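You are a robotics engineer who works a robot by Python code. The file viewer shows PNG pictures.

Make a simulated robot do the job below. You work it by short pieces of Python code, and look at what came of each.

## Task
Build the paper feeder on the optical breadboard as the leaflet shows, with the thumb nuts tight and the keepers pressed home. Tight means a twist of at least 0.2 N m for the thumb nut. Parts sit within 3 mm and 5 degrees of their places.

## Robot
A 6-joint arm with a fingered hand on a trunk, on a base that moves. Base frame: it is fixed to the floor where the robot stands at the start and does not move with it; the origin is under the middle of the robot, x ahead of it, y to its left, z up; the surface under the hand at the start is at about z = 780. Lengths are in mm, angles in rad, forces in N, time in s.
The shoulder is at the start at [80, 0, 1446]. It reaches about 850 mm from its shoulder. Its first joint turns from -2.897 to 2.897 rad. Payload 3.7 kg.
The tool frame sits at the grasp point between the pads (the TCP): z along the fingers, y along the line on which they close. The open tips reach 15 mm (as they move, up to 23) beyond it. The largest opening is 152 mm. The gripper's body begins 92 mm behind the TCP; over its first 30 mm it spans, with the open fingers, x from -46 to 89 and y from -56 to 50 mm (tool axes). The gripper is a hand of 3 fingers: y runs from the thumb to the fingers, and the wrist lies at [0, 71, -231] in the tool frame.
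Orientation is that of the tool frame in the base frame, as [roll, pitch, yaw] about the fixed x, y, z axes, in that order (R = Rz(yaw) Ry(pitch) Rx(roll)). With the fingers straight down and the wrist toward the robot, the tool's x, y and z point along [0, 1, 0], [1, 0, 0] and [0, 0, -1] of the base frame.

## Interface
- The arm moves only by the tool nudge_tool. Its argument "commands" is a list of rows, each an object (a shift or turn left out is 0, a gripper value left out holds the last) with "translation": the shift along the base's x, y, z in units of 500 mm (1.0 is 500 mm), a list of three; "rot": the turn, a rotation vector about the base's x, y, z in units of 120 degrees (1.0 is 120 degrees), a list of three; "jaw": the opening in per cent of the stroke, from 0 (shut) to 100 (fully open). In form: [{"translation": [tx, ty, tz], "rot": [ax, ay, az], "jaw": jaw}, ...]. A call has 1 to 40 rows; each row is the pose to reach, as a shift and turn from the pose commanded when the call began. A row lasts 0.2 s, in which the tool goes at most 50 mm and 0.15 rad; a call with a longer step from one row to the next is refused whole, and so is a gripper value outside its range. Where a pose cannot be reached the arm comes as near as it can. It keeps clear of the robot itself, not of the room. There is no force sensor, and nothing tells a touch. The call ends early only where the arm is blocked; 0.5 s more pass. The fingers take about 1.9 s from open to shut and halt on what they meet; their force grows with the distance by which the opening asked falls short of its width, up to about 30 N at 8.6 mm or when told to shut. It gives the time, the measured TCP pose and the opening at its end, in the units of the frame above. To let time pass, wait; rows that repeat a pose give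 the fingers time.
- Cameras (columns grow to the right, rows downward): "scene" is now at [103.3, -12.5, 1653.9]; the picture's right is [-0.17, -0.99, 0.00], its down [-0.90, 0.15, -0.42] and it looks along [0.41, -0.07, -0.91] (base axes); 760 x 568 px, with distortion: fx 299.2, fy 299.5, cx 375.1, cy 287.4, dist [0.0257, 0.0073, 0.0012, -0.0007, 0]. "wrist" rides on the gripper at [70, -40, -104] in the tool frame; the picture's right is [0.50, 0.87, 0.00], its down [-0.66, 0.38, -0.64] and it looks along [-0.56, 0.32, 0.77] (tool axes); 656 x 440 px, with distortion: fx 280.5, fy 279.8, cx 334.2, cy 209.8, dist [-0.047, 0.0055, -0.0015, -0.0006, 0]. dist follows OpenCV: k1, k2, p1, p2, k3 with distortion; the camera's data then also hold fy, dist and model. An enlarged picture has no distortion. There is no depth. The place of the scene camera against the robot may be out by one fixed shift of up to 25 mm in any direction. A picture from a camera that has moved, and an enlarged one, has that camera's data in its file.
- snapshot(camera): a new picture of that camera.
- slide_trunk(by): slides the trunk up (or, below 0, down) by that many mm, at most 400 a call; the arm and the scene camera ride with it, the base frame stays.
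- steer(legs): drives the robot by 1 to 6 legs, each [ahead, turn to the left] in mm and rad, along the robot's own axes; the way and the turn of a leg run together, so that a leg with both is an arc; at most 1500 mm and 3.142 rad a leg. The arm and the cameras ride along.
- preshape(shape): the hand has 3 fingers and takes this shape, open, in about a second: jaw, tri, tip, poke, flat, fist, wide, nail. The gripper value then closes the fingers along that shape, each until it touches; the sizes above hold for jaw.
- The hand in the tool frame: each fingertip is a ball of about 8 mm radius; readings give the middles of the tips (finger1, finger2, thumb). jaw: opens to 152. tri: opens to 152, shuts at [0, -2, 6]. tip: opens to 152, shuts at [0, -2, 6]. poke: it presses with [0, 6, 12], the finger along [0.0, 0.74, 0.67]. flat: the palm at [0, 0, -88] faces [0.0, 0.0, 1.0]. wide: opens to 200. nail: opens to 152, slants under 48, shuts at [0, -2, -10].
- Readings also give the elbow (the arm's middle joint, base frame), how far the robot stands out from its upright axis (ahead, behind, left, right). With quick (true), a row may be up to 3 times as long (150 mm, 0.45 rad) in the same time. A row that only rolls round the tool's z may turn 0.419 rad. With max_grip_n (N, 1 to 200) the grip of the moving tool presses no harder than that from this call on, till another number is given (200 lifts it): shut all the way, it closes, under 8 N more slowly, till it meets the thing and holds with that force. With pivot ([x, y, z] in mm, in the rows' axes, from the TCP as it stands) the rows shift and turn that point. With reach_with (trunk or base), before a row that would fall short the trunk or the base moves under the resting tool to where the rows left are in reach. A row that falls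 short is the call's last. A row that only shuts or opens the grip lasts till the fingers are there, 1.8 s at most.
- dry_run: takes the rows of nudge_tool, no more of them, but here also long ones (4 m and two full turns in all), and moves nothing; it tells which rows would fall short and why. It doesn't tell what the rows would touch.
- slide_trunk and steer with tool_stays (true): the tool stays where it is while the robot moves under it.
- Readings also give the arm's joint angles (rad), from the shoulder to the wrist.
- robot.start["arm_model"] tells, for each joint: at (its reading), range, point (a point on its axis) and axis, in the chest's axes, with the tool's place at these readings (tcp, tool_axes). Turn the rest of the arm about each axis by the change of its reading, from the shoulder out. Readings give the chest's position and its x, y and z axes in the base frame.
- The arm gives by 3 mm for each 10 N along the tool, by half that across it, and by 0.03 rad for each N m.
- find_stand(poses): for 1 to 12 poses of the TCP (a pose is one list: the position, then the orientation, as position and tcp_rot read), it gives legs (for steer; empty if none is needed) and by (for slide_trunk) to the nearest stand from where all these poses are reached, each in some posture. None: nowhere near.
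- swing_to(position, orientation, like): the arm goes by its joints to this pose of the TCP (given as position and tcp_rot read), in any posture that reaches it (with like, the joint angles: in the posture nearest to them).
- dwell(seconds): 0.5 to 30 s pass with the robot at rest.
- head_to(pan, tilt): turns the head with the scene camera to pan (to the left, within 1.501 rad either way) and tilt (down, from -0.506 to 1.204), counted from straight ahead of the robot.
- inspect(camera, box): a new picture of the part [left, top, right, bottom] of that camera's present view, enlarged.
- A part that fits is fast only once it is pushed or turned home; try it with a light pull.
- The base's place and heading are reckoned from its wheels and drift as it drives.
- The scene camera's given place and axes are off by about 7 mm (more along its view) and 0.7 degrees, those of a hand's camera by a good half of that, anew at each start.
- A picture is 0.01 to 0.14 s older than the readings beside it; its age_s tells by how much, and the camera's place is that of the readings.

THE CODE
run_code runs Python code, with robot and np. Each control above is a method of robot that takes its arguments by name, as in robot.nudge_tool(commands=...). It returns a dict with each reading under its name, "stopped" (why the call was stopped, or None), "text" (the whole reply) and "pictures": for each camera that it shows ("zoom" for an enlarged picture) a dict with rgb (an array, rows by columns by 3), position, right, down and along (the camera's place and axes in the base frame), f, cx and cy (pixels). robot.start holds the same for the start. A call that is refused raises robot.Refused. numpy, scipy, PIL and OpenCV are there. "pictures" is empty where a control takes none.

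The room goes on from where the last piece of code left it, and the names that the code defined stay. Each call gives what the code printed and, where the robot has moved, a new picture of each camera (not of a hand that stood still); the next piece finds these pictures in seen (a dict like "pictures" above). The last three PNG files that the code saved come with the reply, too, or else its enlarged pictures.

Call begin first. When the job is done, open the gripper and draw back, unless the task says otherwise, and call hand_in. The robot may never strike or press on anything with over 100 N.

Request:
begin()

```text
The code runs in /workdir/runs/start0.
time_s: 0.0
position: [529.3, -94.9, 922.2]
tcp_rot: [3.141, 0.001, 1.571]
width: 152.1
shape: jaw
fingertips: [[73.2, 42.4, 6.2], [-73.4, 42.0, 6.3], [-0.5, -84.3, 5.2]]
joint angles: [0.182, 0.864, 0.0, 0.459, -0.129, -2.011, -0.194]
elbow: [355.7, -50.3, 1250.1]
trunk travel left (down, up): [-807.0, 33.0]
robot x, y, heading: [3.0, -1.2, 0.002]
stands out: [655.0, 268.0, 304.0, 304.0]
chest position: [0.5, -0.5, 1446.3]
chest axes: [[1.0, 0.0, 0.0], [0.0, 1.0, 0.0], [0.0, 0.0, 1.0]]
head pan, tilt: [-0.168, 1.138]
at 0 s; pictures: scene, wrist
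```

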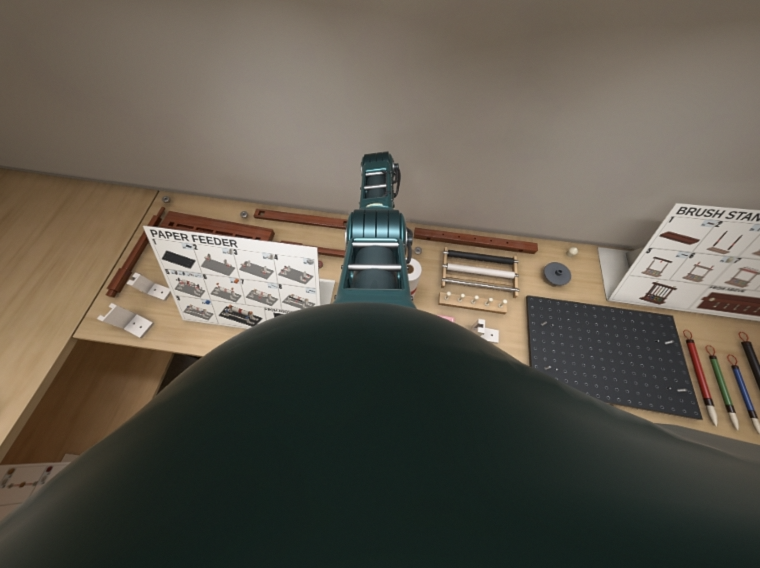

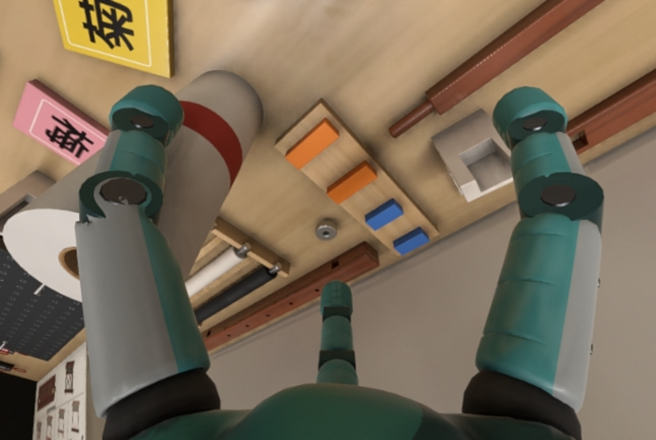

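```python
import time
print(robot.start.keys())
print(robot.start['arm_model'])
from PIL import Image
def save(p,name,s=1):
    im=Image.fromarray(p['rgb'] if isinstance(p,dict) else p)
    if s!=1: im=im.resize((int(im.width*s),int(im.height*s)),Image.LANCZOS)
    im.save(name)
r=robot.inspect(camera='scene',box=[135,215,335,335])
print(r['text']); print({k:v for k,v in r['pictures']['zoom'].items() if k!='rgb'}, r['pictures']['zoom']['rgb'].shape)
```

```text
dict_keys(['stopped', 'text', 'time_s', 'position', 'tcp_rot', 'width', 'shape', 'fingertips', 'joint angles', 'elbow', 'trunk travel left (down, up)', 'robot x, y, heading', 'stands out', 'chest position', 'chest axes', 'head pan, tilt', 'pictures', 'arm_model'])
{'at': [0.18117, 0.86429, 0.0, 0.45885, -0.12846, -2.0101, -0.19443], 'range': [[-2.86234, 2.86234], [-1.15192, 2.16421], [0.0, 0.0], [0.03491, 2.56563], [-2.86234, 2.86234], [-2.00713, 0.95993], [-3.00197, 3.00197]], 'point': [[79.9, 0.1, 98.3], [79.9, 0.1, 0.1], [156.5, -14.0, -66.4], [357.7, -50.8, -194.8], [429.1, -63.9, -249.3], [598.8, -95.0, -292.9], [553.8, -95.0, -346.5]], 'axis': [[0.0, 0.0, -1.0], [-0.1802, -0.9836, 0.0], [0.0, 0.0, 0.0], [-0.1802, -0.9836, 0.0], [0.9537, -0.1747, -0.245], [-0.1478, -0.9812, 0.1242], [-0.6427, -0.0001, -0.7661]], 'slides': [False, False, False, False, False, False, False], 'tcp': [528.1, -95.0, -523.5], 'tool_axes': [[-0.0001, 1.0, 0.0], [1.0, 0.0001, 0.0001], [0.0001, 0.0, -1.0]]}
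3.89 times; it has an f, cx and cy of its own
{'position': array([ 103.3,  -12.5, 1653.9]), 'right': array([-0.1663, -0.9861,  0.    ]), 'down': array([-0.8954,  0.151 , -0.419 ]), 'along': array([ 0.4131, -0.0697, -0.908 ]), 'f': 1164.0, 'cx': 915.5, 'cy': 332.3, 'age_s': 0.037} (568, 760, 3)
at 0 s; pictures: 002_zoom.png
```

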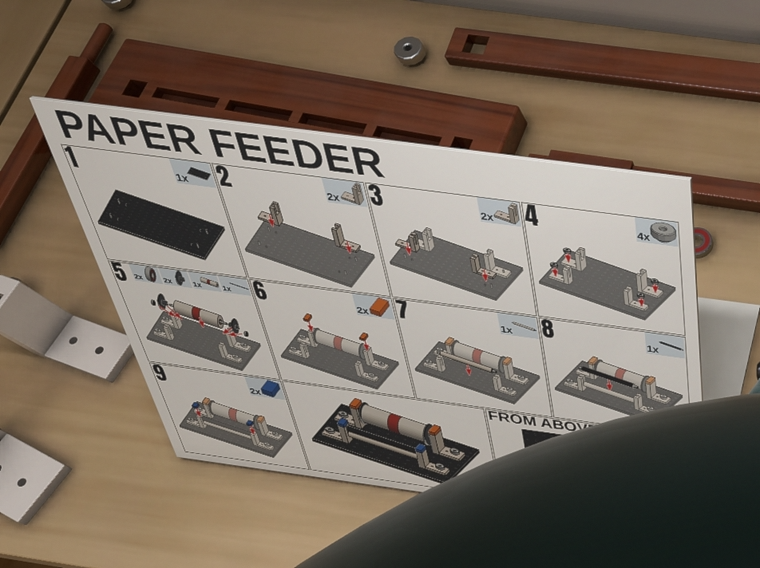

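```python
def zoom(cam,box,name=None,s=1):
    r=robot.inspect(camera=cam,box=[int(b) for b in box]); p=r['pictures']['zoom']
    if name: save(p,name,s)
    return p
a=zoom('scene',[140,225,250,307],'a.png',1.5)
b=zoom('scene',[215,235,325,317],'b.png',1.5)
c=zoom('scene',[165,270,275,352],'c.png',1.5)
```

```text
at 0 s; pictures: a.png, b.png, c.png
```

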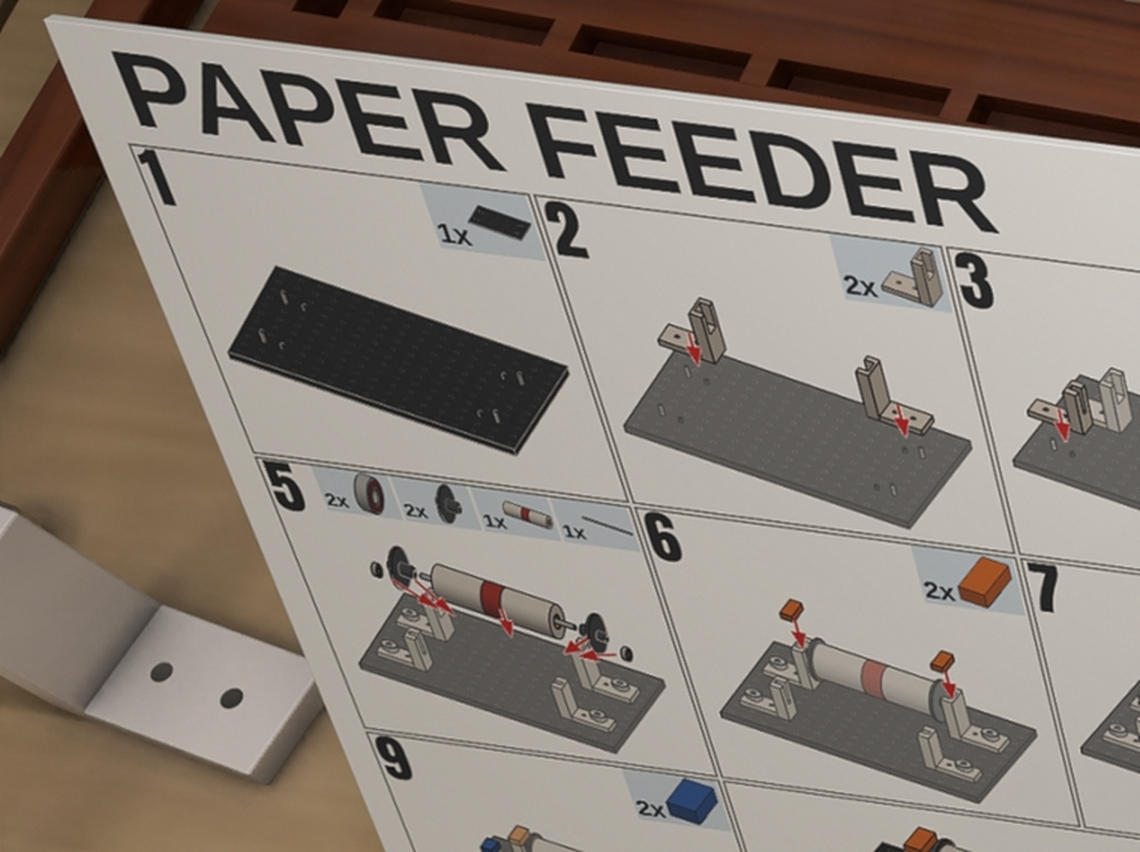

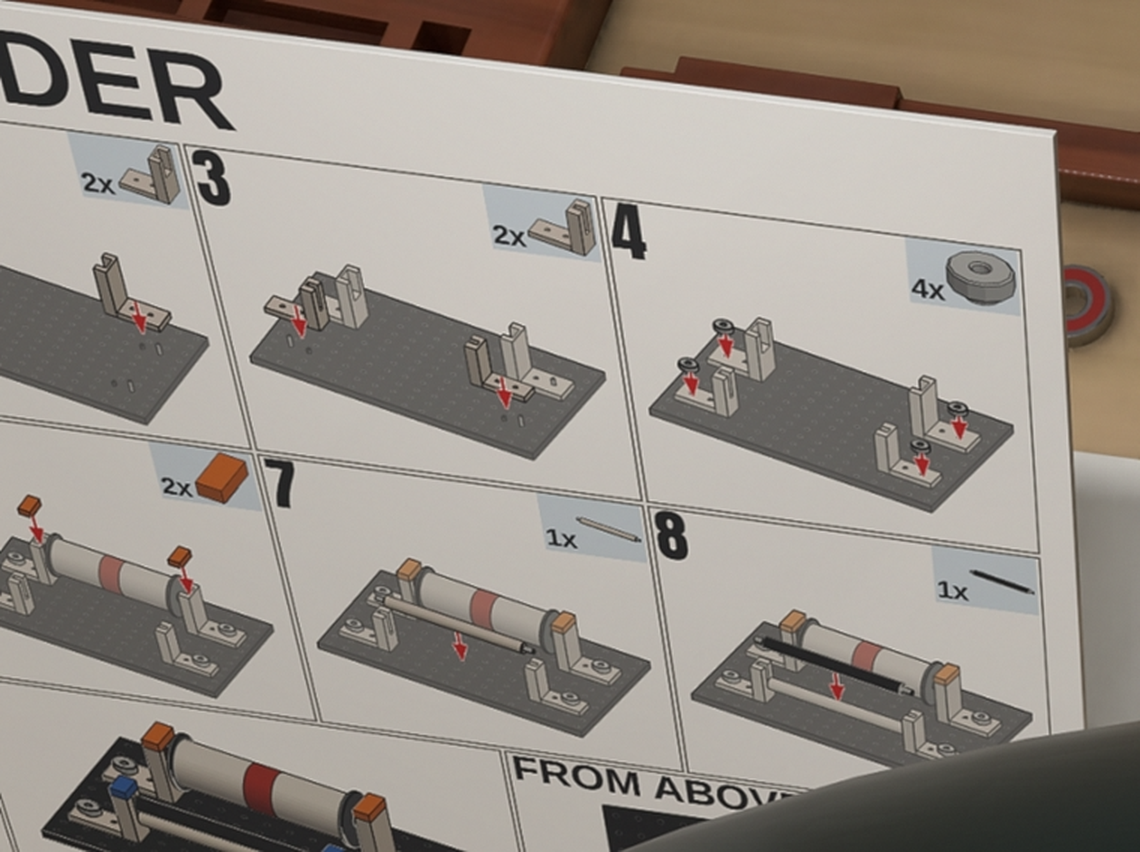

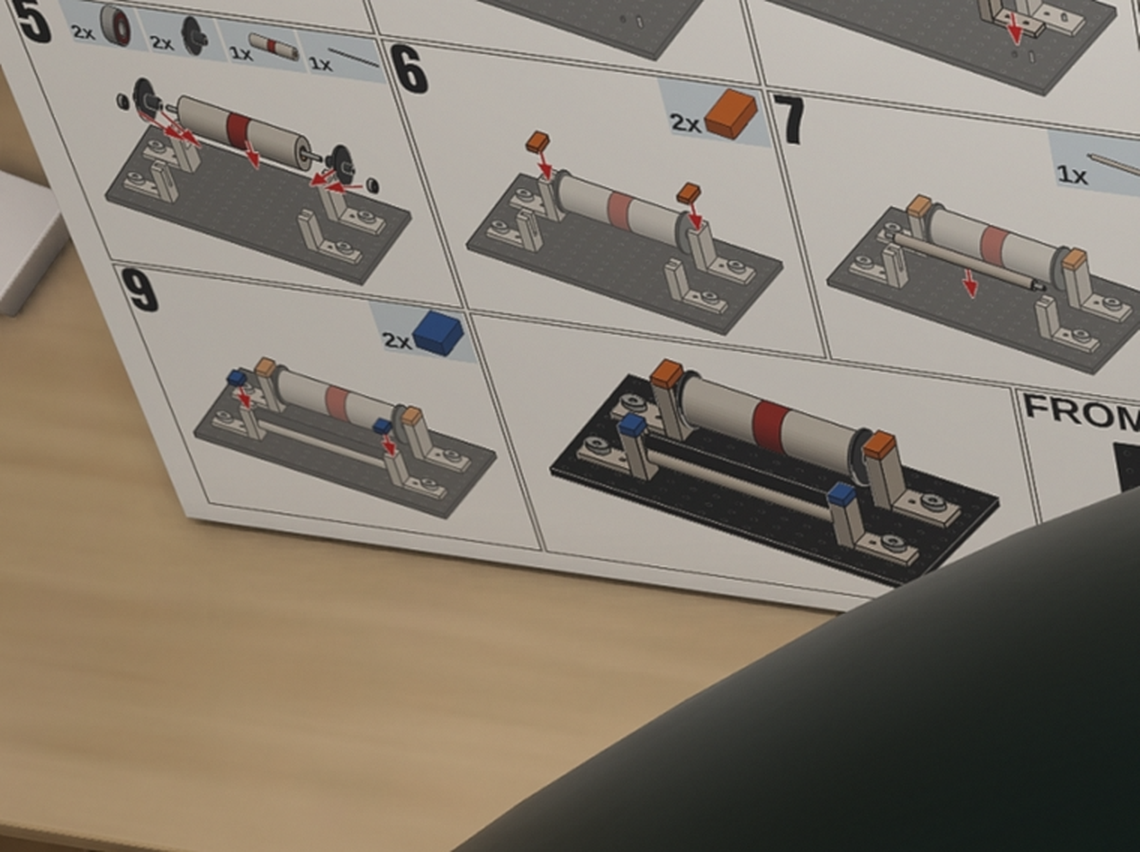

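```python
a=zoom('scene',[395,220,555,340],'a.png',1.5)
b=zoom('scene',[505,270,725,435],'b.png',1.5)
c=zoom('scene',[70,180,290,345],'c.png',1.5)
```

```text
at 0 s; pictures: a.png, b.png, c.png
```

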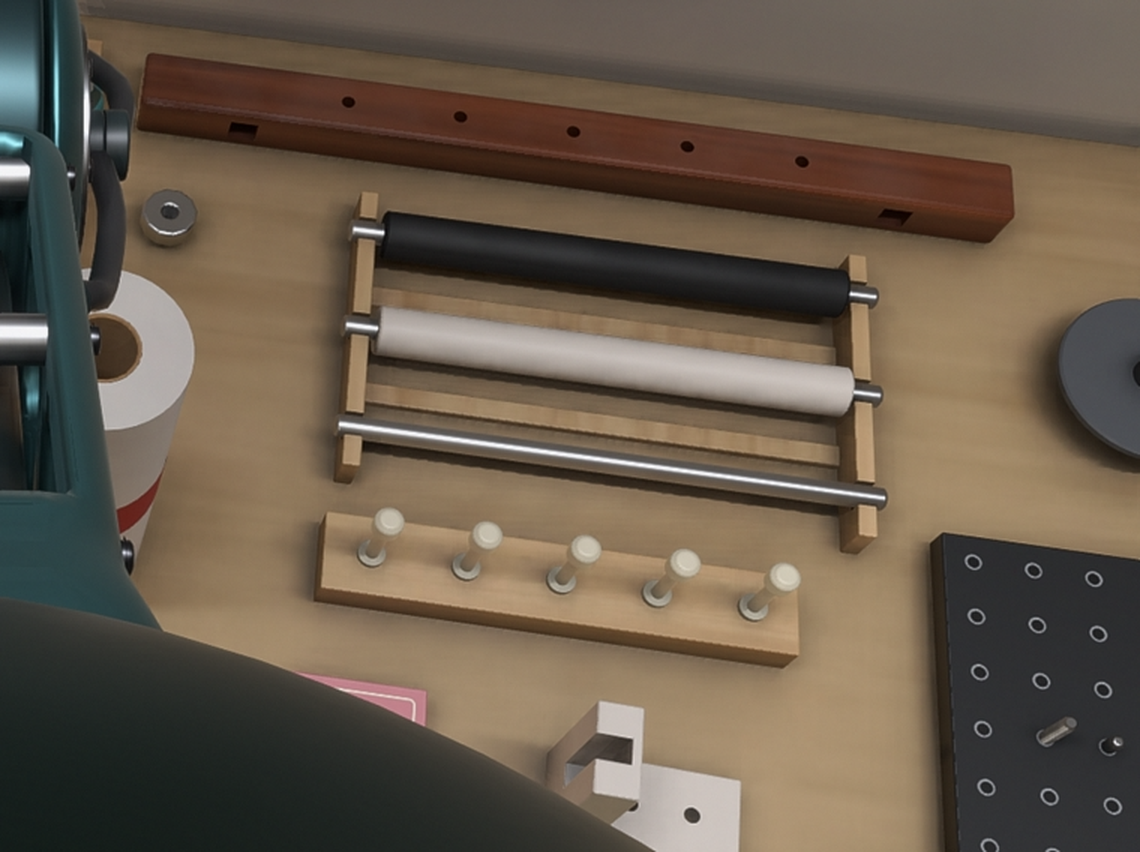

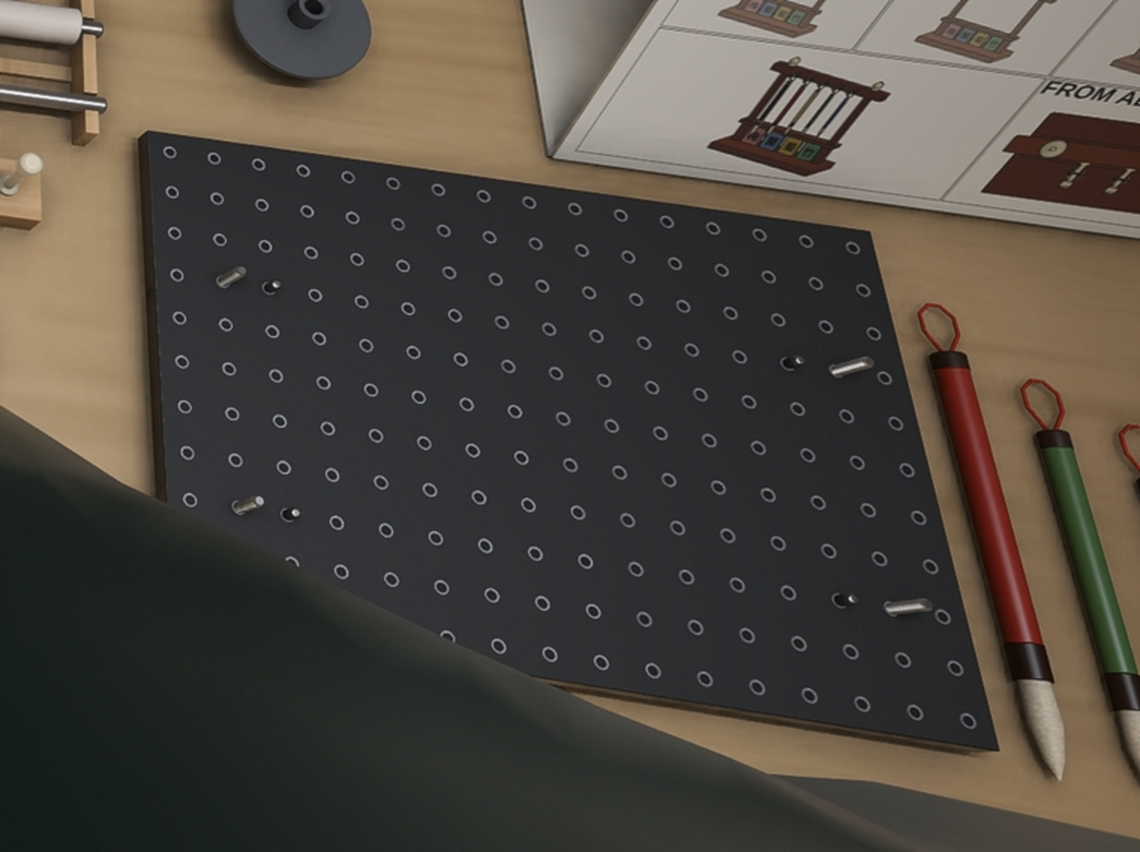

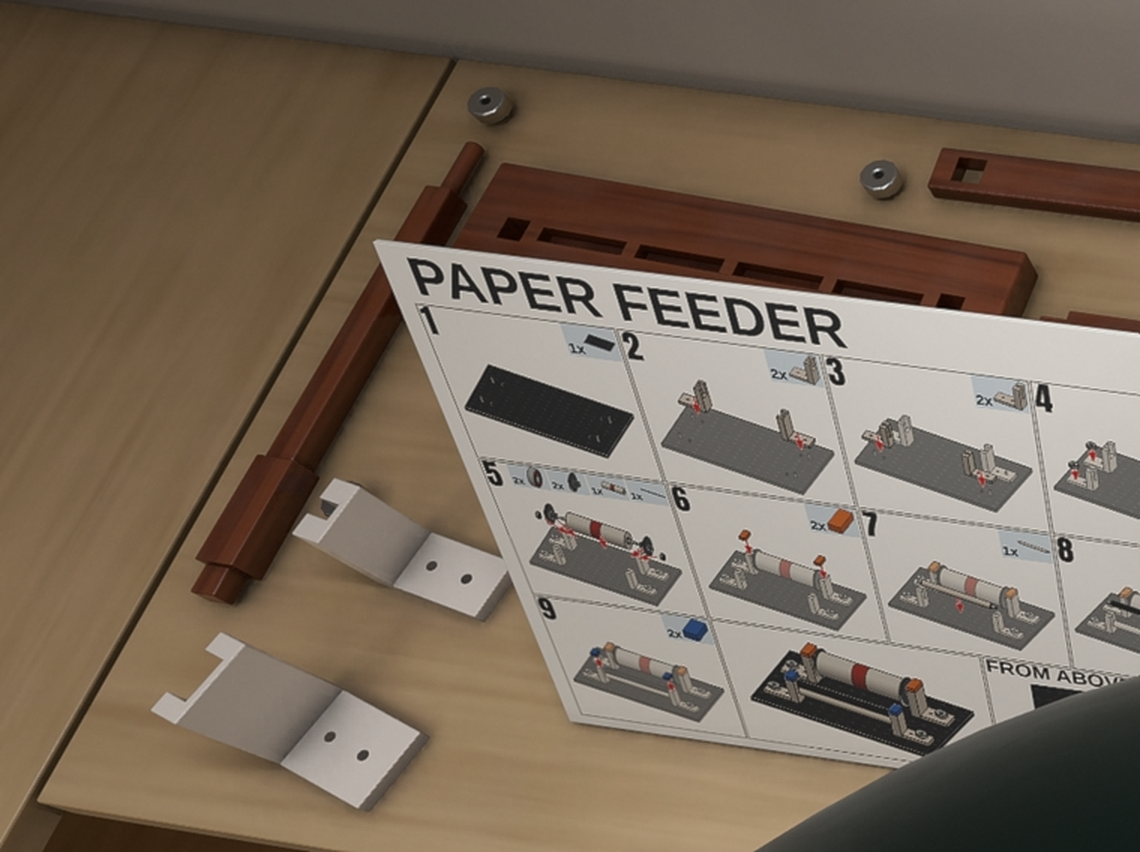

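```python
import cv2
from scipy.spatial.transform import Rotation as Rot
np.set_printoptions(precision=2,suppress=True,linewidth=160)
print({k:v for k,v in robot.start['pictures']['scene'].items() if k!='rgb'})
print({k:v for k,v in robot.start['pictures']['wrist'].items() if k!='rgb'})
def camK(p):
    K=np.array([[p['f'],0,p['cx']],[0,p.get('fy',p['f']),p['cy']],[0,0,1.]])
    d=np.array(p['dist'],float) if 'dist' in p else np.zeros(5)
    return K,d
def camR(p): return np.array([p['right'],p['down'],p['along']]).T
def ray(p,uv):
    K,d=camK(p)
    n=cv2.undistortPoints(np.array([[uv]],float),K,d)[0,0]
    v=camR(p)@np.array([n[0],n[1],1]); return v/np.linalg.norm(v)
def onz(p,uv,z):
    v=ray(p,uv); o=np.array(p['position']); return o+v*(z-o[2])/v[2]
def proj(p,X):
    K,d=camK(p); X=np.atleast_2d(np.array(X,float))
    c=(X-np.array(p['position']))@camR(p)
    return cv2.projectPoints(c,np.zeros(3),np.zeros(3),K,d)[0][:,0]
s=robot.start['pictures']['scene']
for n,uv in dict(edgeL=(76,337),edgeR=(700,430),backL=(160,191),backR=(600,247),board1=(528,295),board2=(673,315),board3=(698,415),nut1=(164,200),nut2=(244,215),nut3=(419,250),br1=(155,292),br2=(135,327),leafL=(182,320),flange=(557,273),br3=(490,335),bear=(320,265)).items():
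    print(n,onz(s,uv,780))
```

```text
{'position': array([ 103.3,  -12.5, 1653.9]), 'right': array([-0.17, -0.99,  0.  ]), 'down': array([-0.9 ,  0.15, -0.42]), 'along': array([ 0.41, -0.07, -0.91]), 'f': 299.2, 'cx': 375.1, 'cy': 287.4, 'fy': 299.5, 'dist': array([ 0.03,  0.01,  0.  , -0.  ,  0.  ]), 'model': 'radial', 'age_s': 0.037}
{'position': array([ 488.7,  -25.4, 1026.7]), 'right': array([0.87, 0.5 , 0.  ]), 'down': array([ 0.38, -0.66,  0.64]), 'along': array([ 0.32, -0.56, -0.77]), 'f': 280.5, 'cx': 334.2, 'cy': 209.8, 'fy': 279.8, 'dist': array([-0.05,  0.01, -0.  , -0.  ,  0.  ]), 'model': 'radial', 'age_s': 0.04}
edgeL [490.06 801.45 780.  ]
edgeR [ -29.24 -829.5   780.  ]
backL [1021.02  639.38  780.  ]
backR [ 523.27 -853.64  780.  ]
board1 [ 394.78 -551.81  780.  ]
board2 [ 263.3  -946.97  780.  ]
board3 [   2.99 -846.83  780.  ]
nut1 [975.42 620.65 780.  ]
nut2 [861.82 337.14 780.  ]
nut3 [ 614.46 -250.66  780.  ]
br1 [600.84 604.88 780.  ]
br2 [492.53 645.8  780.  ]
leafL [491.48 514.27 780.  ]
flange [ 453.64 -673.07  780.  ]
br3 [ 289.89 -391.91  780.  ]
bear [612.31  87.56 780.  ]
at 0 s; pictures: none, as the robot has not moved
```

```python
r=robot.head_to(pan=1.3,tilt=1.0); print(r['text']); pL=r['pictures']['scene']; save(pL,'a.png',1.3)
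r=robot.head_to(pan=-1.4,tilt=1.0); pR=r['pictures']['scene']; save(pR,'b.png',1.3)
```

```text
time_s: 2.0
position: [529.3, -94.9, 922.2]
tcp_rot: [3.141, 0.001, 1.571]
width: 152.1
shape: jaw
fingertips: [[73.2, 42.4, 6.2], [-73.4, 42.0, 6.3], [-0.5, -84.3, 5.2]]
joint angles: [0.182, 0.864, 0.0, 0.459, -0.129, -2.011, -0.194]
elbow: [355.7, -50.3, 1250.1]
trunk travel left (down, up): [-807.0, 33.0]
robot x, y, heading: [3.0, -1.2, 0.002]
stands out: [655.0, 268.0, 304.0, 304.0]
chest position: [0.5, -0.5, 1446.3]
chest axes: [[1.0, 0.0, -0.0001], [0.0, 1.0, 0.0], [0.0001, 0.0, 1.0]]
head pan, tilt: [1.3, 1.0]
Traceback (most recent call last):
  File "code5", line 1, in <module>
    r=robot.head_to(pan=1.3,tilt=1.0); print(r['text']); pL=r['pictures']['scene']; save(pL,'a.png',1.3)
                                                            ~~~~~~~~~~~~~^^^^^^^^^
KeyError: 'scene'
at 2 s; pictures: scene, wrist
```

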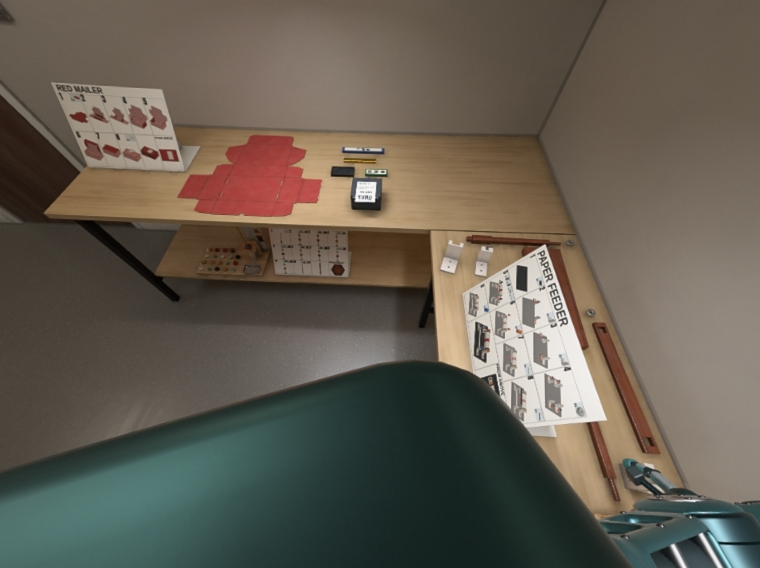

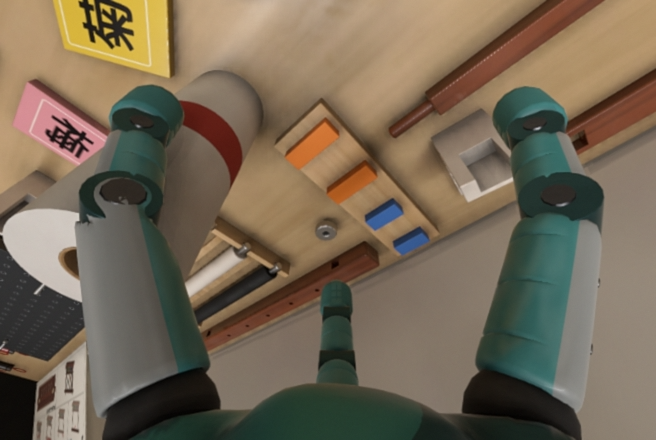

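```python
def snap(cam,name=None,s=1):
    p=robot.snapshot(camera=cam)['pictures'][cam]
    if name: save(p,name,s)
    return p
pL=snap('scene')
r=robot.head_to(pan=-1.3,tilt=1.0); pR=snap('scene')
```

```text
at 5 s; pictures: scene, wrist
```

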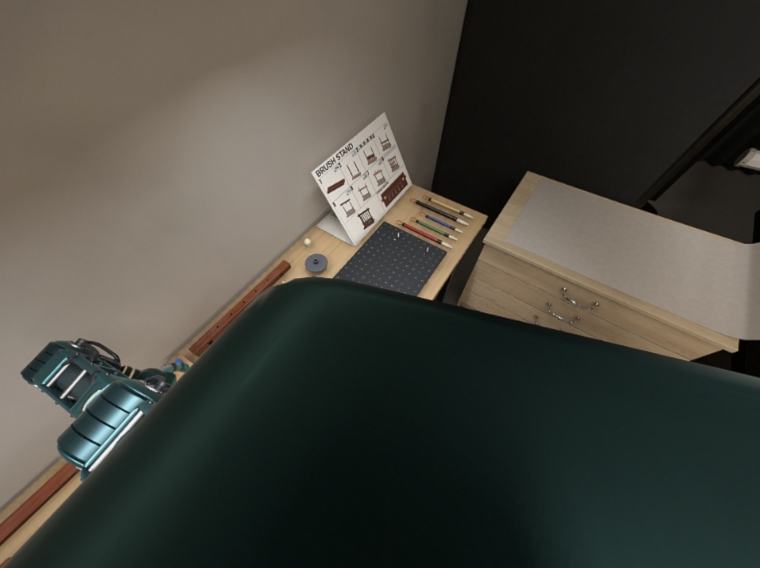

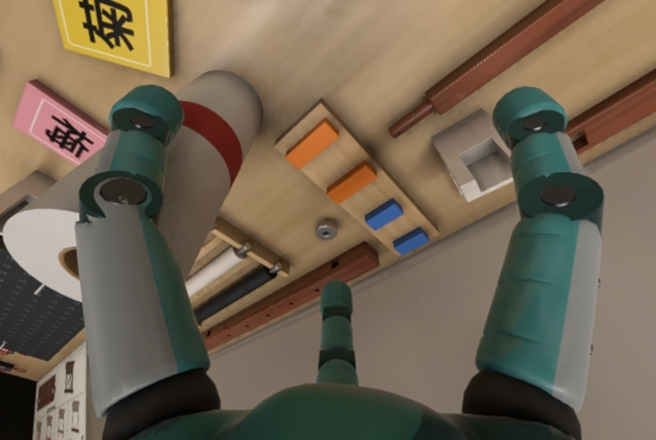

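```python
for n,uv,z in [('dresser c1',(484,241),780),('dresser c2',(529,172),780),('dr3',(738,350),780),('desk corner R',(488,216),780),('desk edge',(432,298),780),('desk backR',(412,185),780)]: print(n,onz(pR,uv,z))
for n,uv,z in [('desk2 c',(431,230),780),('desk2 c2',(45,215),780),('desk edge',(438,360),780),('back',(575,234),780),('leg',(422,326),0),('back2',(690,490),780)]: print(n,onz(pL,uv,z))
AM=robot.start['arm_model']
q0=np.array(AM['at']); PT=np.array(AM['point']); AX=np.array(AM['axis']); QR=np.array(AM['range'])
T0=np.eye(4); T0[:3,:3]=np.array(AM['tool_axes']).T; T0[:3,3]=AM['tcp']
u,_,vt=np.linalg.svd(T0[:3,:3]); T0[:3,:3]=u@vt
JI=[0,1,3,4,5,6]
def fk_all(q):
    T=np.eye(4); pts=[];axs=[]
    for i in JI:
        a=AX[i]/np.linalg.norm(AX[i])
        pts.append(T[:3,:3]@PT[i]+T[:3,3]); axs.append(T[:3,:3]@a)
        R=Rot.from_rotvec(a*(q[i]-q0[i])).as_matrix()
        M=np.eye(4); M[:3,:3]=R; M[:3,3]=PT[i]-R@PT[i]
        T=T@M
    return T@T0,np.array(pts),np.array(axs)
def fk(q): return fk_all(q)[0]
def ik(Tg,qs,it=60):
    q=np.array(qs,float)
    for k in range(it):
        T,pts,axs=fk_all(q)
        ep=Tg[:3,3]-T[:3,3]; er=Rot.from_matrix(Tg[:3,:3]@T[:3,:3].T).as_rotvec()
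        e=np.r_[ep,er*250]
        if np.linalg.norm(e)<0.05: break
        J=np.vstack([np.cross(axs,T[:3,3]-pts).T,axs.T*250])
        dq=J.T@np.linalg.solve(J@J.T+np.eye(6)*25,e)
        m=np.abs(dq).max()
        if m>0.4: dq*=0.4/m
        q[JI]+=dq
        q=np.clip(q,QR[:,0],QR[:,1])
    return q,np.linalg.norm(e)
T,pts,axs=fk_all(np.zeros(7)); print(T,pts,axs,sep='\n')
print(T0[:3,:3].T@(PT[5]-T0[:3,3]),T0[:3,:3].T@(PT[6]-T0[:3,3]),T0[:3,:3].T@AX[6])
```

```text
dresser c1 [-144.29 -951.39  780.  ]
dresser c2 [ -307.59 -1430.46   780.  ]
dr3 [-893.77 -710.36  780.  ]
desk corner R [ -148.93 -1093.67   780.  ]
desk edge [   6.25 -642.03  780.  ]
desk backR [  193.08 -1201.03   780.  ]
desk2 c [493.55 833.75 780.  ]
desk2 c2 [-964.76 1311.57  780.  ]
desk edge [319.18 328.13 780.  ]
back [1025.95  661.26  780.  ]
leg [539.72 767.02   0.  ]
back2 [ 772.48 -115.97  780.  ]
[[   0.      0.77    0.64  174.07]
 [   1.     -0.      0.      0.09]
 [   0.      0.64   -0.77 -825.02]
 [   0.      0.      0.      1.  ]]
[[  79.9     0.1    98.3 ]
 [  79.9     0.1     0.1 ]
 [ 115.      0.09 -341.25]
 [  79.95    0.08 -424.98]
 [  79.97    0.07 -602.93]
 [  79.97    0.08 -672.92]]
[[ 0.  0. -1.]
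 [-0. -1.  0.]
 [-0. -1.  0.]
 [ 0.  0. -1.]
 [-0. -1. -0.]
 [ 0.  0. -1.]]
[  -0.01   70.72 -230.59] [  -0.     25.72 -177.  ] [-0.   -0.64  0.77]
at 5 s; pictures: none, as the robot has not moved
```

```python
S={}
def upd(r):
    if 'position' in r:
        S['r']=r; S['p']=np.array(r['position'],float); S['R']=Rot.from_euler('xyz',r['tcp_rot']).as_matrix()
        S['q']=np.array(r['joint angles'],float); S['w']=r['width']
        C=np.eye(4); C[:3,:3]=np.array(r['chest axes']).T; C[:3,3]=r['chest position']; S['C']=C
        S['base']=np.array(r['robot x, y, heading'],float)
    return r
def mkT(p,R):
    T=np.eye(4); T[:3,:3]=R; T[:3,3]=p; return T
def Rz(a): return Rot.from_rotvec([0,0,a]).as_matrix()
def Rv(v): return Rot.from_rotvec(v).as_matrix()
def down(yaw):
    # tool z down, tool y pointing along base heading 'yaw'
    return Rz(yaw)@np.array([[0,1,0],[1,0,0],[0,0,-1.]])
def interp(p0,R0,p1,R1,step=40,rstep=0.12):
    rv=Rot.from_matrix(R1@R0.T).as_rotvec()
    n=max(1,int(np.ceil(max(np.linalg.norm(p1-p0)/step,np.linalg.norm(rv)/rstep))))
    return [(p0+(p1-p0)*k/n,Rv(rv*k/n)@R0) for k in range(1,n+1)]
def check(wps,q=None,C=None,p0=None,R0=None,verbose=True):
    q=S['q'].copy() if q is None else q; C=S['C'] if C is None else C
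    p0=S['p'] if p0 is None else p0; R0=S['R'] if R0 is None else R0
    worst=0; marg=9
    for p1,R1 in wps:
        p1=np.array(p1,float)
        for p,R in interp(p0,R0,p1,R1,20,0.06):
            q,e=ik(np.linalg.inv(C)@mkT(p,R),q); worst=max(worst,e)
            marg=min(marg,np.minimum(q-QR[:,0],QR[:,1]-q)[JI].min())
        p0,R0=p1,R1
        if verbose:
            _,pts,_=fk_all(q); P=pts@C[:3,:3].T+C[:3,3]
            print('wp',p1,'q',q[JI],'err %.1f'%e,'elbow',P[2].round(),'wrist',P[4].round())
    if verbose: print('worst %.1f margin %.2f'%(worst,marg))
    return worst,marg,q
r=robot.snapshot(camera='wrist'); print(r.keys()); 
r=upd(robot.dwell(seconds=0.5)); 
w=robot.start['pictures']['wrist']
RC=S['R'].T@camR(w); PC=S['R'].T@(np.array(w['position'])-S['p']); print(RC,PC)
def camdown(az,tilt=0):
    # tool orientation so that the camera looks down; picture's up points along heading az; tilt leans the view toward az
    up=np.array([np.cos(az),np.sin(az),0]); al=np.array([0,0,-1.]); ri=np.cross(-up,al)
    M=np.array([ri,-up,al]).T
    M=Rv(ri*tilt)@M
    u,_,vt=np.linalg.svd(M@RC.T); return u@vt
for az in np.arange(-3,3.2,0.5):
    R=camdown(az); p=np.array([450,-100,1250.])-R@PC
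    print('az',az,'z',R[:,2],'y',R[:,1]); check([(S['p']+[0,0,60],Rv([0,-0.15,0])@S['R']),(p,R)])
```

```text
dict_keys(['stopped', 'text', 'taken', 'pictures'])
[[ 0.5  -0.66 -0.56]
 [ 0.87  0.38  0.32]
 [-0.   -0.64  0.77]] [  69.4   -40.52 -104.59]
az -3.0 z [-0.64 -0.09 -0.77] y [ 0.26  0.91 -0.32]
wp [529.3 -94.9 982.2] q [ 0.19  0.64  1.25 -0.15 -2.01 -0.27] err 143.6 elbow [ 308.  -43. 1193.] wrist [ 563.  -91. 1241.]
wp [ 444.34 -100.4  1118.22] q [ 0.01  0.84  0.99 -1.28 -2.01 -2.19] err 126.4 elbow [ 358.   -3. 1244.] wrist [ 620.   -5. 1278.]
worst 197.5 margin 0.00
az -2.5 z [-0.51 -0.38 -0.77] y [-0.21  0.92 -0.32]
wp [529.3 -94.9 982.2] q [ 0.19  0.64  1.25 -0.15 -2.01 -0.27] err 143.6 elbow [ 308.  -43. 1193.] wrist [ 563.  -91. 1241.]
wp [ 445.22 -103.07 1118.22] q [-0.11  0.6   1.44 -1.36 -2.01 -2.55] err 25.3 elbow [ 302.   24. 1185.] wrist [ 549.   51. 1272.]
worst 173.8 margin 0.00
az -2.0 z [-0.27 -0.58 -0.77] y [-0.63  0.71 -0.32]
wp [529.3 -94.9 982.2] q [ 0.19  0.64  1.25 -0.15 -2.01 -0.27] err 143.6 elbow [ 308.  -43. 1193.] wrist [ 563.  -91. 1241.]
wp [ 447.27 -104.98 1118.22] q [-0.21  0.39  1.82 -1.25 -1.79 -2.82] err 0.0 elbow [ 239.   33. 1144.] wrist [ 465.   80. 1272.]
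worst 160.6 margin 0.00
az -1.5 z [ 0.05 -0.64 -0.77] y [-0.89  0.32 -0.32]
wp [529.3 -94.9 982.2] q [ 0.19  0.64  1.25 -0.15 -2.01 -0.27] err 143.6 elbow [ 308.  -43. 1193.] wrist [ 563.  -91. 1241.]
wp [ 450.   -105.68 1118.22] q [-0.22  0.17  2.17 -0.95 -1.52 -3.  ] err 27.4 elbow [ 169.   19. 1116.] wrist [ 377.   65. 1273.]
worst 153.2 margin 0.00
az -1.0 z [ 0.35 -0.54 -0.77] y [-0.94 -0.15 -0.32]
wp [529.3 -94.9 982.2] q [ 0.19  0.64  1.25 -0.15 -2.01 -0.27] err 143.6 elbow [ 308.  -43. 1193.] wrist [ 563.  -91. 1241.]
wp [ 452.72 -104.99 1118.22] q [-0.04 -0.04  2.43 -0.38 -1.27  2.77] err 0.0 elbow [ 103.    1. 1104.] wrist [ 306.    9. 1272.]
worst 177.4 margin 0.00
az -0.5 z [ 0.56 -0.31 -0.77] y [-0.75 -0.58 -0.32]
wp [529.3 -94.9 982.2] q [ 0.19  0.64  1.25 -0.15 -2.01 -0.27] err 143.6 elbow [ 308.  -43. 1193.] wrist [ 563.  -91. 1241.]
wp [ 454.78 -103.07 1118.22] q [ 0.36 -0.1   2.5   0.49 -1.3   2.15] err 0.0 elbow [  82.   -1. 1103.] wrist [ 272.  -73. 1272.]
worst 189.7 margin 0.00
az 0.0 z [ 0.64  0.   -0.77] y [-0.38 -0.87 -0.32]
wp [529.3 -94.9 982.2] q [ 0.19  0.64  1.25 -0.15 -2.01 -0.27] err 143.6 elbow [ 308.  -43. 1193.] wrist [ 563.  -91. 1241.]
wp [ 455.66 -100.41 1118.22] q [ 0.68  0.05  2.33  1.13 -1.69  1.76] err 0.0 elbow [ 120.  -32. 1107.] wrist [ 280. -162. 1272.]
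worst 208.2 margin 0.00
az 0.5 z [ 0.56  0.31 -0.77] y [ 0.08 -0.94 -0.32]
wp [529.3 -94.9 982.2] q [ 0.19  0.64  1.25 -0.15 -2.01 -0.27] err 143.6 elbow [ 308.  -43. 1193.] wrist [ 563.  -91. 1241.]
wp [ 455.17  -97.64 1118.22] q [ 0.75  0.27  2.02  1.47 -2.01  1.55] err 20.1 elbow [ 170.  -85. 1126.] wrist [ 331. -236. 1272.]
worst 237.1 margin 0.00
az 1.0 z [ 0.35  0.54 -0.77] y [ 0.52 -0.79 -0.32]
wp [529.3 -94.9 982.2] q [ 0.19  0.64  1.25 -0.15 -2.01 -0.27] err 143.6 elbow [ 308.  -43. 1193.] wrist [ 563.  -91. 1241.]
wp [ 453.4   -95.45 1118.22] q [ 0.74  0.52  1.62  1.63 -2.01  1.35] err 149.9 elbow [ 227. -135. 1167.] wrist [ 404. -297. 1277.]
worst 283.1 margin 0.00
az 1.5 z [ 0.05  0.64 -0.77] y [ 0.84 -0.44 -0.32]
wp [529.3 -94.9 982.2] q [ 0.19  0.64  1.25 -0.15 -2.01 -0.27] err 143.6 elbow [ 308.  -43. 1193.] wrist [ 563.  -91. 1241.]
wp [ 450.8   -94.38 1118.22] q [ 0.74  0.81  1.13  1.43 -2.01  0.88] err 303.3 elbow [ 281. -182. 1236.] wrist [ 471. -355. 1297.]
worst 359.8 margin 0.00
az 2.0 z [-0.27  0.58 -0.77] y [ 0.95  0.01 -0.32]
wp [529.3 -94.9 982.2] q [ 0.19  0.64  1.25 -0.15 -2.01 -0.27] err 143.6 elbow [ 308.  -43. 1193.] wrist [ 563.  -91. 1241.]
wp [ 448.01  -94.68 1118.22] q [ 0.73  1.07  1.05  0.97 -2.01  0.22] err 483.8 elbow [ 317. -211. 1313.] wrist [ 497. -371. 1420.]
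worst 516.6 margin 0.00
az 2.5 z [-0.52  0.38 -0.77] y [ 0.83  0.46 -0.32]
wp [529.3 -94.9 982.2] q [ 0.19  0.64  1.25 -0.15 -2.01 -0.27] err 143.6 elbow [ 308.  -43. 1193.] wrist [ 563.  -91. 1241.]
wp [ 445.7   -96.29 1118.22] q [ 0.23  1.16  0.42 -0.53 -2.01 -1.23] err 233.8 elbow [ 399.  -75. 1343.] wrist [ 654. -135. 1312.]
worst 293.5 margin 0.00
az 3.0 z [-0.64  0.09 -0.77] y [ 0.5   0.8  -0.32]
wp [529.3 -94.9 982.2] q [ 0.19  0.64  1.25 -0.15 -2.01 -0.27] err 143.6 elbow [ 308.  -43. 1193.] wrist [ 563.  -91. 1241.]
wp [ 444.45  -98.8  1118.22] q [ 0.08  0.98  0.71 -1.07 -2.01 -1.87] err 172.7 elbow [ 383.  -24. 1287.] wrist [ 646.  -45. 1285.]
worst 219.4 margin 0.00
at 5 s; pictures: scene, wrist
```

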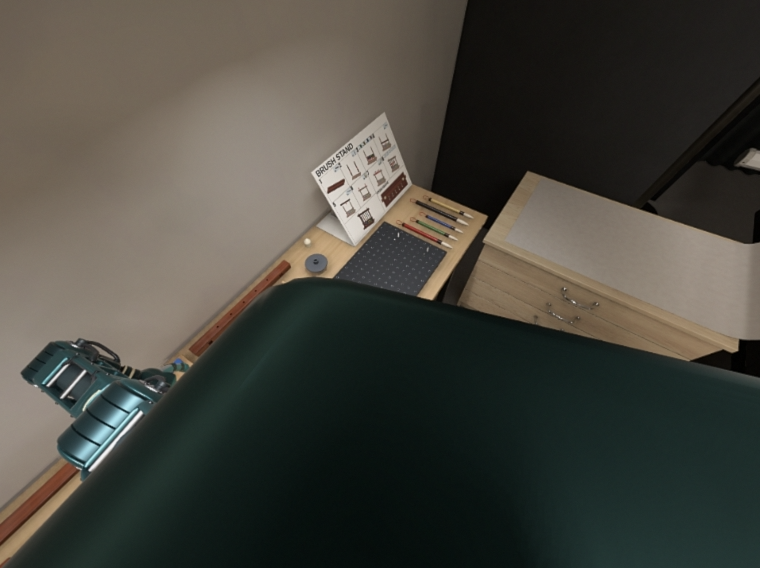

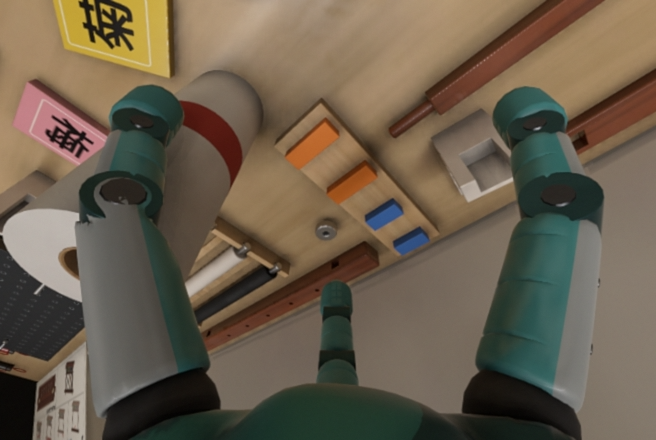

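```python
TZ=fk(np.zeros(7)); WT=np.array([0,70.72,-230.59]); SH=np.array([79.9,0.1,0.1])
L1=np.hypot(35.1,341.35); a1=np.arctan2(35.1,341.35); L2=np.hypot(35.03,261.68); a2=np.arctan2(-35.03,261.68)
def Ry(a): return Rv([0,a,0])
def wrap(a): return (a+np.pi)%(2*np.pi)-np.pi
def aik(T):
    W=T[:3,3]+T[:3,:3]@WT-SH
    q1=-np.arctan2(W[1],W[0]); r=np.hypot(W[0],W[1]); d=np.hypot(r,W[2])
    c=(d*d-L1*L1-L2*L2)/(2*L1*L2)
    if abs(c)>1: return []
    e=np.arccos(c); q4=e+a1-a2
    q2=np.arctan2(r,-W[2])-np.arctan2(L2*np.sin(e),L1+L2*np.cos(e))-a1
    M=(Rz(-q1)@Ry(-(q2+q4))).T@T[:3,:3]@TZ[:3,:3].T
    b=np.arccos(np.clip(M[2,2],-1,1)); a=np.arctan2(M[1,2],M[0,2]); g=np.arctan2(M[2,1],-M[2,0])
    return [np.array([q1,q2,0,q4,wrap(-a),-b,wrap(-g)]),np.array([q1,q2,0,q4,wrap(-a+np.pi),b,wrap(-g+np.pi)])]
def margin(q): return np.minimum(q-QR[:,0],QR[:,1]-q)[JI].min()
print(aik(T0),q0)
def check(wps,q=None,C=None,p0=None,R0=None,verbose=True):
    q=S['q'].copy() if q is None else q; C=S['C'] if C is None else C
    p0=S['p'] if p0 is None else p0; R0=S['R'] if R0 is None else R0
    Ci=np.linalg.inv(C); marg=9; jump=0
    for p1,R1 in wps:
        p1=np.array(p1,float); m1=9
        for p,R in interp(p0,R0,p1,R1,15,0.05):
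            so=aik(Ci@mkT(p,R))
            if not so: m1=-9; continue
            qn=min(so,key=lambda s:np.abs(wrap(s-q)).sum()); qn=q+wrap(qn-q)
            jump=max(jump,np.abs(qn-q).max()); q=qn; m1=min(m1,margin(q))
        p0,R0=p1,R1; marg=min(marg,m1)
        if verbose:
            _,pts,_=fk_all(q); P=pts@C[:3,:3].T+C[:3,3]
            print('wp',p1.round(),'q',q[JI],'marg %.2f'%m1,'elbow',P[2].round(),'wrist',P[4].round())
    if verbose: print('margin %.2f jump %.2f'%(marg,jump))
    return marg,jump,q
for t in [0.2,0.4,0.6,0.8]:
  for dx in [0,30,60]:
    print(t,dx); check([(S['p']+[dx,0,80],Ry(-t)@S['R'])])
for y in np.arange(-3,3.1,0.5):
    so=aik(np.linalg.inv(S['C'])@mkT([450,-100,1050],down(y))); print(y,so[0][JI],so[1][JI])
```

```text
[array([ 0.18,  0.86,  0.  ,  0.46, -0.13, -2.01, -0.19]), array([0.18, 0.86, 0.  , 0.46, 3.01, 2.01, 2.95])] [ 0.18  0.86  0.    0.46 -0.13 -2.01 -0.19]
0.2 0
wp [ 529.  -95. 1002.] q [ 0.2   0.61  1.31 -0.14 -2.4  -0.28] marg -0.40 elbow [ 300.  -44. 1186.] wrist [ 553.  -95. 1242.]
margin -0.40 jump 0.26
0.2 30
wp [ 559.  -95. 1002.] q [ 0.19  0.71  1.12 -0.12 -2.31 -0.25] marg -0.31 elbow [ 325.  -46. 1210.] wrist [ 583.  -95. 1242.]
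margin -0.31 jump 0.19
0.2 60
wp [ 589.  -95. 1002.] q [ 0.18  0.83  0.87 -0.1  -2.19 -0.21] marg -0.18 elbow [ 353.  -49. 1243.] wrist [ 613.  -95. 1242.]
margin -0.18 jump 0.10
0.4 0
wp [ 529.  -95. 1002.] q [ 0.22  0.47  1.57 -0.09 -2.32 -0.27] marg -0.31 elbow [ 261.  -40. 1157.] wrist [ 504.  -95. 1242.]
margin -0.31 jump 0.29
0.4 30
wp [ 559.  -95. 1002.] q [ 0.2   0.55  1.41 -0.08 -2.26 -0.25] marg -0.25 elbow [ 285.  -43. 1174.] wrist [ 534.  -95. 1242.]
margin -0.25 jump 0.24
0.4 60
wp [ 589.  -95. 1002.] q [ 0.19  0.65  1.24 -0.07 -2.18 -0.22] marg -0.17 elbow [ 310.  -45. 1195.] wrist [ 564.  -95. 1242.]
margin -0.17 jump 0.19
0.6 0
wp [ 529.  -95. 1002.] q [ 0.25  0.33  1.76 -0.03 -2.18 -0.26] marg -0.23 elbow [ 219.  -35. 1135.] wrist [ 457.  -95. 1232.]
margin -0.23 jump 0.27
0.6 30
wp [ 559.  -95. 1002.] q [ 0.23  0.41  1.62 -0.03 -2.13 -0.24] marg -0.19 elbow [ 244.  -38. 1147.] wrist [ 487.  -95. 1232.]
margin -0.19 jump 0.24
0.6 60
wp [ 589.  -95. 1002.] q [ 0.21  0.49  1.48 -0.02 -2.07 -0.22] marg -0.15 elbow [ 269.  -41. 1162.] wrist [ 517.  -95. 1232.]
margin -0.15 jump 0.20
0.8 0
wp [ 529.  -95. 1002.] q [ 0.28  0.19  1.88  0.03 -1.98 -0.26] marg -0.19 elbow [ 176.  -28. 1118.] wrist [ 413.  -95. 1214.]
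margin -0.19 jump 0.26
0.8 30
wp [ 559.  -95. 1002.] q [ 0.25  0.27  1.77  0.03 -1.94 -0.24] marg -0.17 elbow [ 202.  -32. 1127.] wrist [ 443.  -95. 1214.]
margin -0.17 jump 0.23
0.8 60
wp [ 589.  -95. 1002.] q [ 0.24  0.35  1.64  0.02 -1.89 -0.23] marg -0.14 elbow [ 227.  -36. 1138.] wrist [ 473.  -95. 1214.]
margin -0.14 jump 0.21
-3.0 [ 0.35  0.22  2.13  0.31 -1.71  2.8 ] [ 0.35  0.22  2.13 -2.83  1.71 -0.35]
-2.5 [ 0.43  0.28  2.04  0.63 -1.87  2.41] [ 0.43  0.28  2.04 -2.51  1.87 -0.74]
-2.0 [ 0.45  0.36  1.9   0.84 -2.09  2.05] [ 0.45  0.36  1.9  -2.3   2.09 -1.09]
-1.5 [ 0.43  0.45  1.75  0.91 -2.35  1.69] [ 0.43  0.45  1.75 -2.23  2.35 -1.45]
-1.0 [ 0.37  0.52  1.63  0.81 -2.59  1.24] [ 0.37  0.52  1.63 -2.33  2.59 -1.9 ]
-0.5 [ 0.3   0.56  1.56  0.37 -2.78  0.5 ] [ 0.3   0.56  1.56 -2.77  2.78 -2.64]
0.0 [ 0.22  0.55  1.56 -0.41 -2.78 -0.55] [0.22 0.55 1.56 2.73 2.78 2.59]
0.5 [ 0.15  0.51  1.64 -0.82 -2.58 -1.27] [0.15 0.51 1.64 2.32 2.58 1.87]
1.0 [ 0.1   0.44  1.76 -0.91 -2.33 -1.71] [0.1  0.44 1.76 2.23 2.33 1.43]
1.5 [ 0.08  0.36  1.91 -0.83 -2.08 -2.07] [0.08 0.36 1.91 2.31 2.08 1.07]
2.0 [ 0.1   0.28  2.05 -0.62 -1.86 -2.43] [0.1  0.28 2.05 2.53 1.86 0.72]
2.5 [ 0.18  0.22  2.14 -0.29 -1.7  -2.82] [0.18 0.22 2.14 2.85 1.7  0.32]
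3.0 [ 0.29  0.2   2.16  0.1  -1.67  3.04] [ 0.29  0.2   2.16 -3.05  1.67 -0.11]
at 5 s; pictures: none, as the robot has not moved
```

```python
def rows_from(poses,jaw=None,p0=None,R0=None):
    p0=S['p'] if p0 is None else p0; R0=S['R'] if R0 is None else R0
    rows=[]
    for p,R in poses:
        d={'translation':[float(x) for x in (np.array(p)-p0)/500],'rot':[float(x) for x in Rot.from_matrix(R@R0.T).as_rotvec()/np.radians(120)]}
        if jaw is not None: d['jaw']=float(jaw)
        rows.append(d)
    return rows
def run(poses,jaw=None,**kw):
    # follows the poses, in chunks; rows are counted from the measured pose
    p0,R0=S['p'].copy(),S['R'].copy(); i=0
    while i<len(poses):
        j=i+1
        while j<len(poses) and j-i<40 and Rot.from_matrix(poses[j][1]@R0.T).magnitude()<2.6: j+=1
        r=upd(robot.nudge_tool(commands=rows_from(poses[i:j],jaw,p0,R0),**kw))
        if r['stopped']: print('STOPPED:',r['stopped']); return r
        p0,R0=poses[j-1]; i=j
    return r
def go(wps,step=35,rstep=0.11,jaw=None,force=False,**kw):
    wps=[(np.array(p,float),R) for p,R in wps]
    m,j,q=check(wps,verbose=False)
    if (m<-0.005 or j>0.6) and not force:
        check(wps); raise Exception('path infeasible')
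    poses=[];p0,R0=S['p'],S['R']
    for p,R in wps: poses+=interp(p0,R0,p,R,step,rstep); p0,R0=p,R
    return run(poses,jaw,**kw)
def jposes(qs,step=35,rstep=0.11):
    q=S['q'].copy(); C=S['C']; poses=[]
    for q1 in qs:
        q1=np.array(q1,float)
        Ts=[C@fk(q+(q1-q)*t) for t in np.linspace(0,1,41)]
        L=max(max(np.linalg.norm(a[:3,3]-b[:3,3])/step,Rot.from_matrix(a[:3,:3]@b[:3,:3].T).magnitude()/rstep) for a,b in zip(Ts,Ts[1:]))*40
        n=max(1,int(np.ceil(max(L,np.abs(q1-q).max()/0.15))))
        for k in range(1,n+1):
            T=C@fk(q+(q1-q)*k/n); poses.append((T[:3,3],T[:3,:3]))
        q=q1
    return poses
def st():
    print('p',S['p'],'z',S['R'][:,2].round(3),'yawY %.3f'%np.arctan2(S['R'][1,1],S['R'][0,1]),'w',S['w'],'q',S['q'][JI],'base',S['base'],'chest z %.0f'%S['C'][2,3],'t',S['r']['time_s'])
upd(robot.slide_trunk(by=30)); st()
q=S['q'].copy(); qa=q.copy(); qa[1]+=0.2; qa[5]=-1.95
R=camdown(-0.32); qb=aik(np.linalg.inv(S['C'])@mkT(np.array([430,-140,1270.])-R@PC,R))[0]; print(qb)
ps=jposes([qa,qb])
for p,R in ps: print(p.round(),R[:,2],(p+R@WT).round())
```

```text
p [528.4 -95.3 951.5] z [ 0. -0. -1.] yawY 0.000 w 152.1 q [ 0.18  0.87  0.45 -0.13 -2.01 -0.19] base [ 3.  -1.2  0. ] chest z 1476 t 6.3
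[ 0.71 -0.07  0.    2.42  0.92 -1.5   1.84]
[ 551. -100.  970.] [ 0.05 -0.01 -1.  ] [ 610.  -98. 1204.]
[ 573. -104.  989.] [ 0.1  -0.02 -0.99] [ 620. -100. 1226.]
[ 595. -108. 1009.] [ 0.15 -0.03 -0.99] [ 630. -102. 1248.]
[ 615. -112. 1031.] [ 0.2  -0.04 -0.98] [ 638. -103. 1271.]
[ 635. -116. 1053.] [ 0.25 -0.04 -0.97] [ 646. -104. 1293.]
[ 641. -126. 1047.] [ 0.3  -0.07 -0.95] [ 639. -115. 1288.]
[ 646. -137. 1043.] [ 0.35 -0.1  -0.93] [ 631. -125. 1283.]
[ 649. -147. 1039.] [ 0.38 -0.13 -0.91] [ 622. -135. 1279.]
[ 650. -157. 1036.] [ 0.42 -0.16 -0.89] [ 612. -144. 1274.]
[ 650. -167. 1034.] [ 0.45 -0.19 -0.87] [ 602. -152. 1270.]
[ 648. -176. 1033.] [ 0.47 -0.22 -0.86] [ 590. -160. 1267.]
[ 645. -185. 1033.] [ 0.49 -0.25 -0.84] [ 577. -167. 1264.]
[ 640. -193. 1033.] [ 0.5  -0.28 -0.82] [ 564. -174. 1261.]
[ 634. -201. 1034.] [ 0.51 -0.3  -0.81] [ 550. -179. 1259.]
[ 627. -207. 1035.] [ 0.51 -0.33 -0.79] [ 535. -184. 1257.]
[ 619. -213. 1037.] [ 0.52 -0.35 -0.78] [ 520. -188. 1255.]
[ 610. -217. 1039.] [ 0.52 -0.36 -0.77] [ 504. -192. 1254.]
[ 600. -220. 1042.] [ 0.52 -0.38 -0.77] [ 488. -194. 1254.]
[ 589. -222. 1045.] [ 0.52 -0.39 -0.76] [ 470. -196. 1254.]
[ 577. -223. 1049.] [ 0.52 -0.39 -0.76] [ 453. -197. 1254.]
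[ 565. -222. 1054.] [ 0.52 -0.39 -0.76] [ 435. -197. 1255.]
[ 553. -220. 1059.] [ 0.52 -0.39 -0.76] [ 417. -196. 1257.]
[ 540. -217. 1065.] [ 0.52 -0.38 -0.76] [ 399. -194. 1259.]
[ 527. -212. 1071.] [ 0.52 -0.37 -0.77] [ 380. -191. 1261.]
[ 514. -206. 1078.] [ 0.53 -0.36 -0.77] [ 361. -187. 1264.]
[ 501. -199. 1086.] [ 0.54 -0.34 -0.77] [ 343. -182. 1267.]
[ 487. -190. 1095.] [ 0.55 -0.32 -0.77] [ 324. -177. 1271.]
[ 474. -180. 1104.] [ 0.56 -0.29 -0.78] [ 305. -170. 1276.]
[ 461. -169. 1115.] [ 0.57 -0.27 -0.77] [ 286. -163. 1281.]
[ 448. -156. 1126.] [ 0.59 -0.24 -0.77] [ 268. -154. 1286.]
[ 435. -142. 1138.] [ 0.61 -0.2  -0.77] [ 250. -145. 1292.]
at 6 s; pictures: scene, wrist
```

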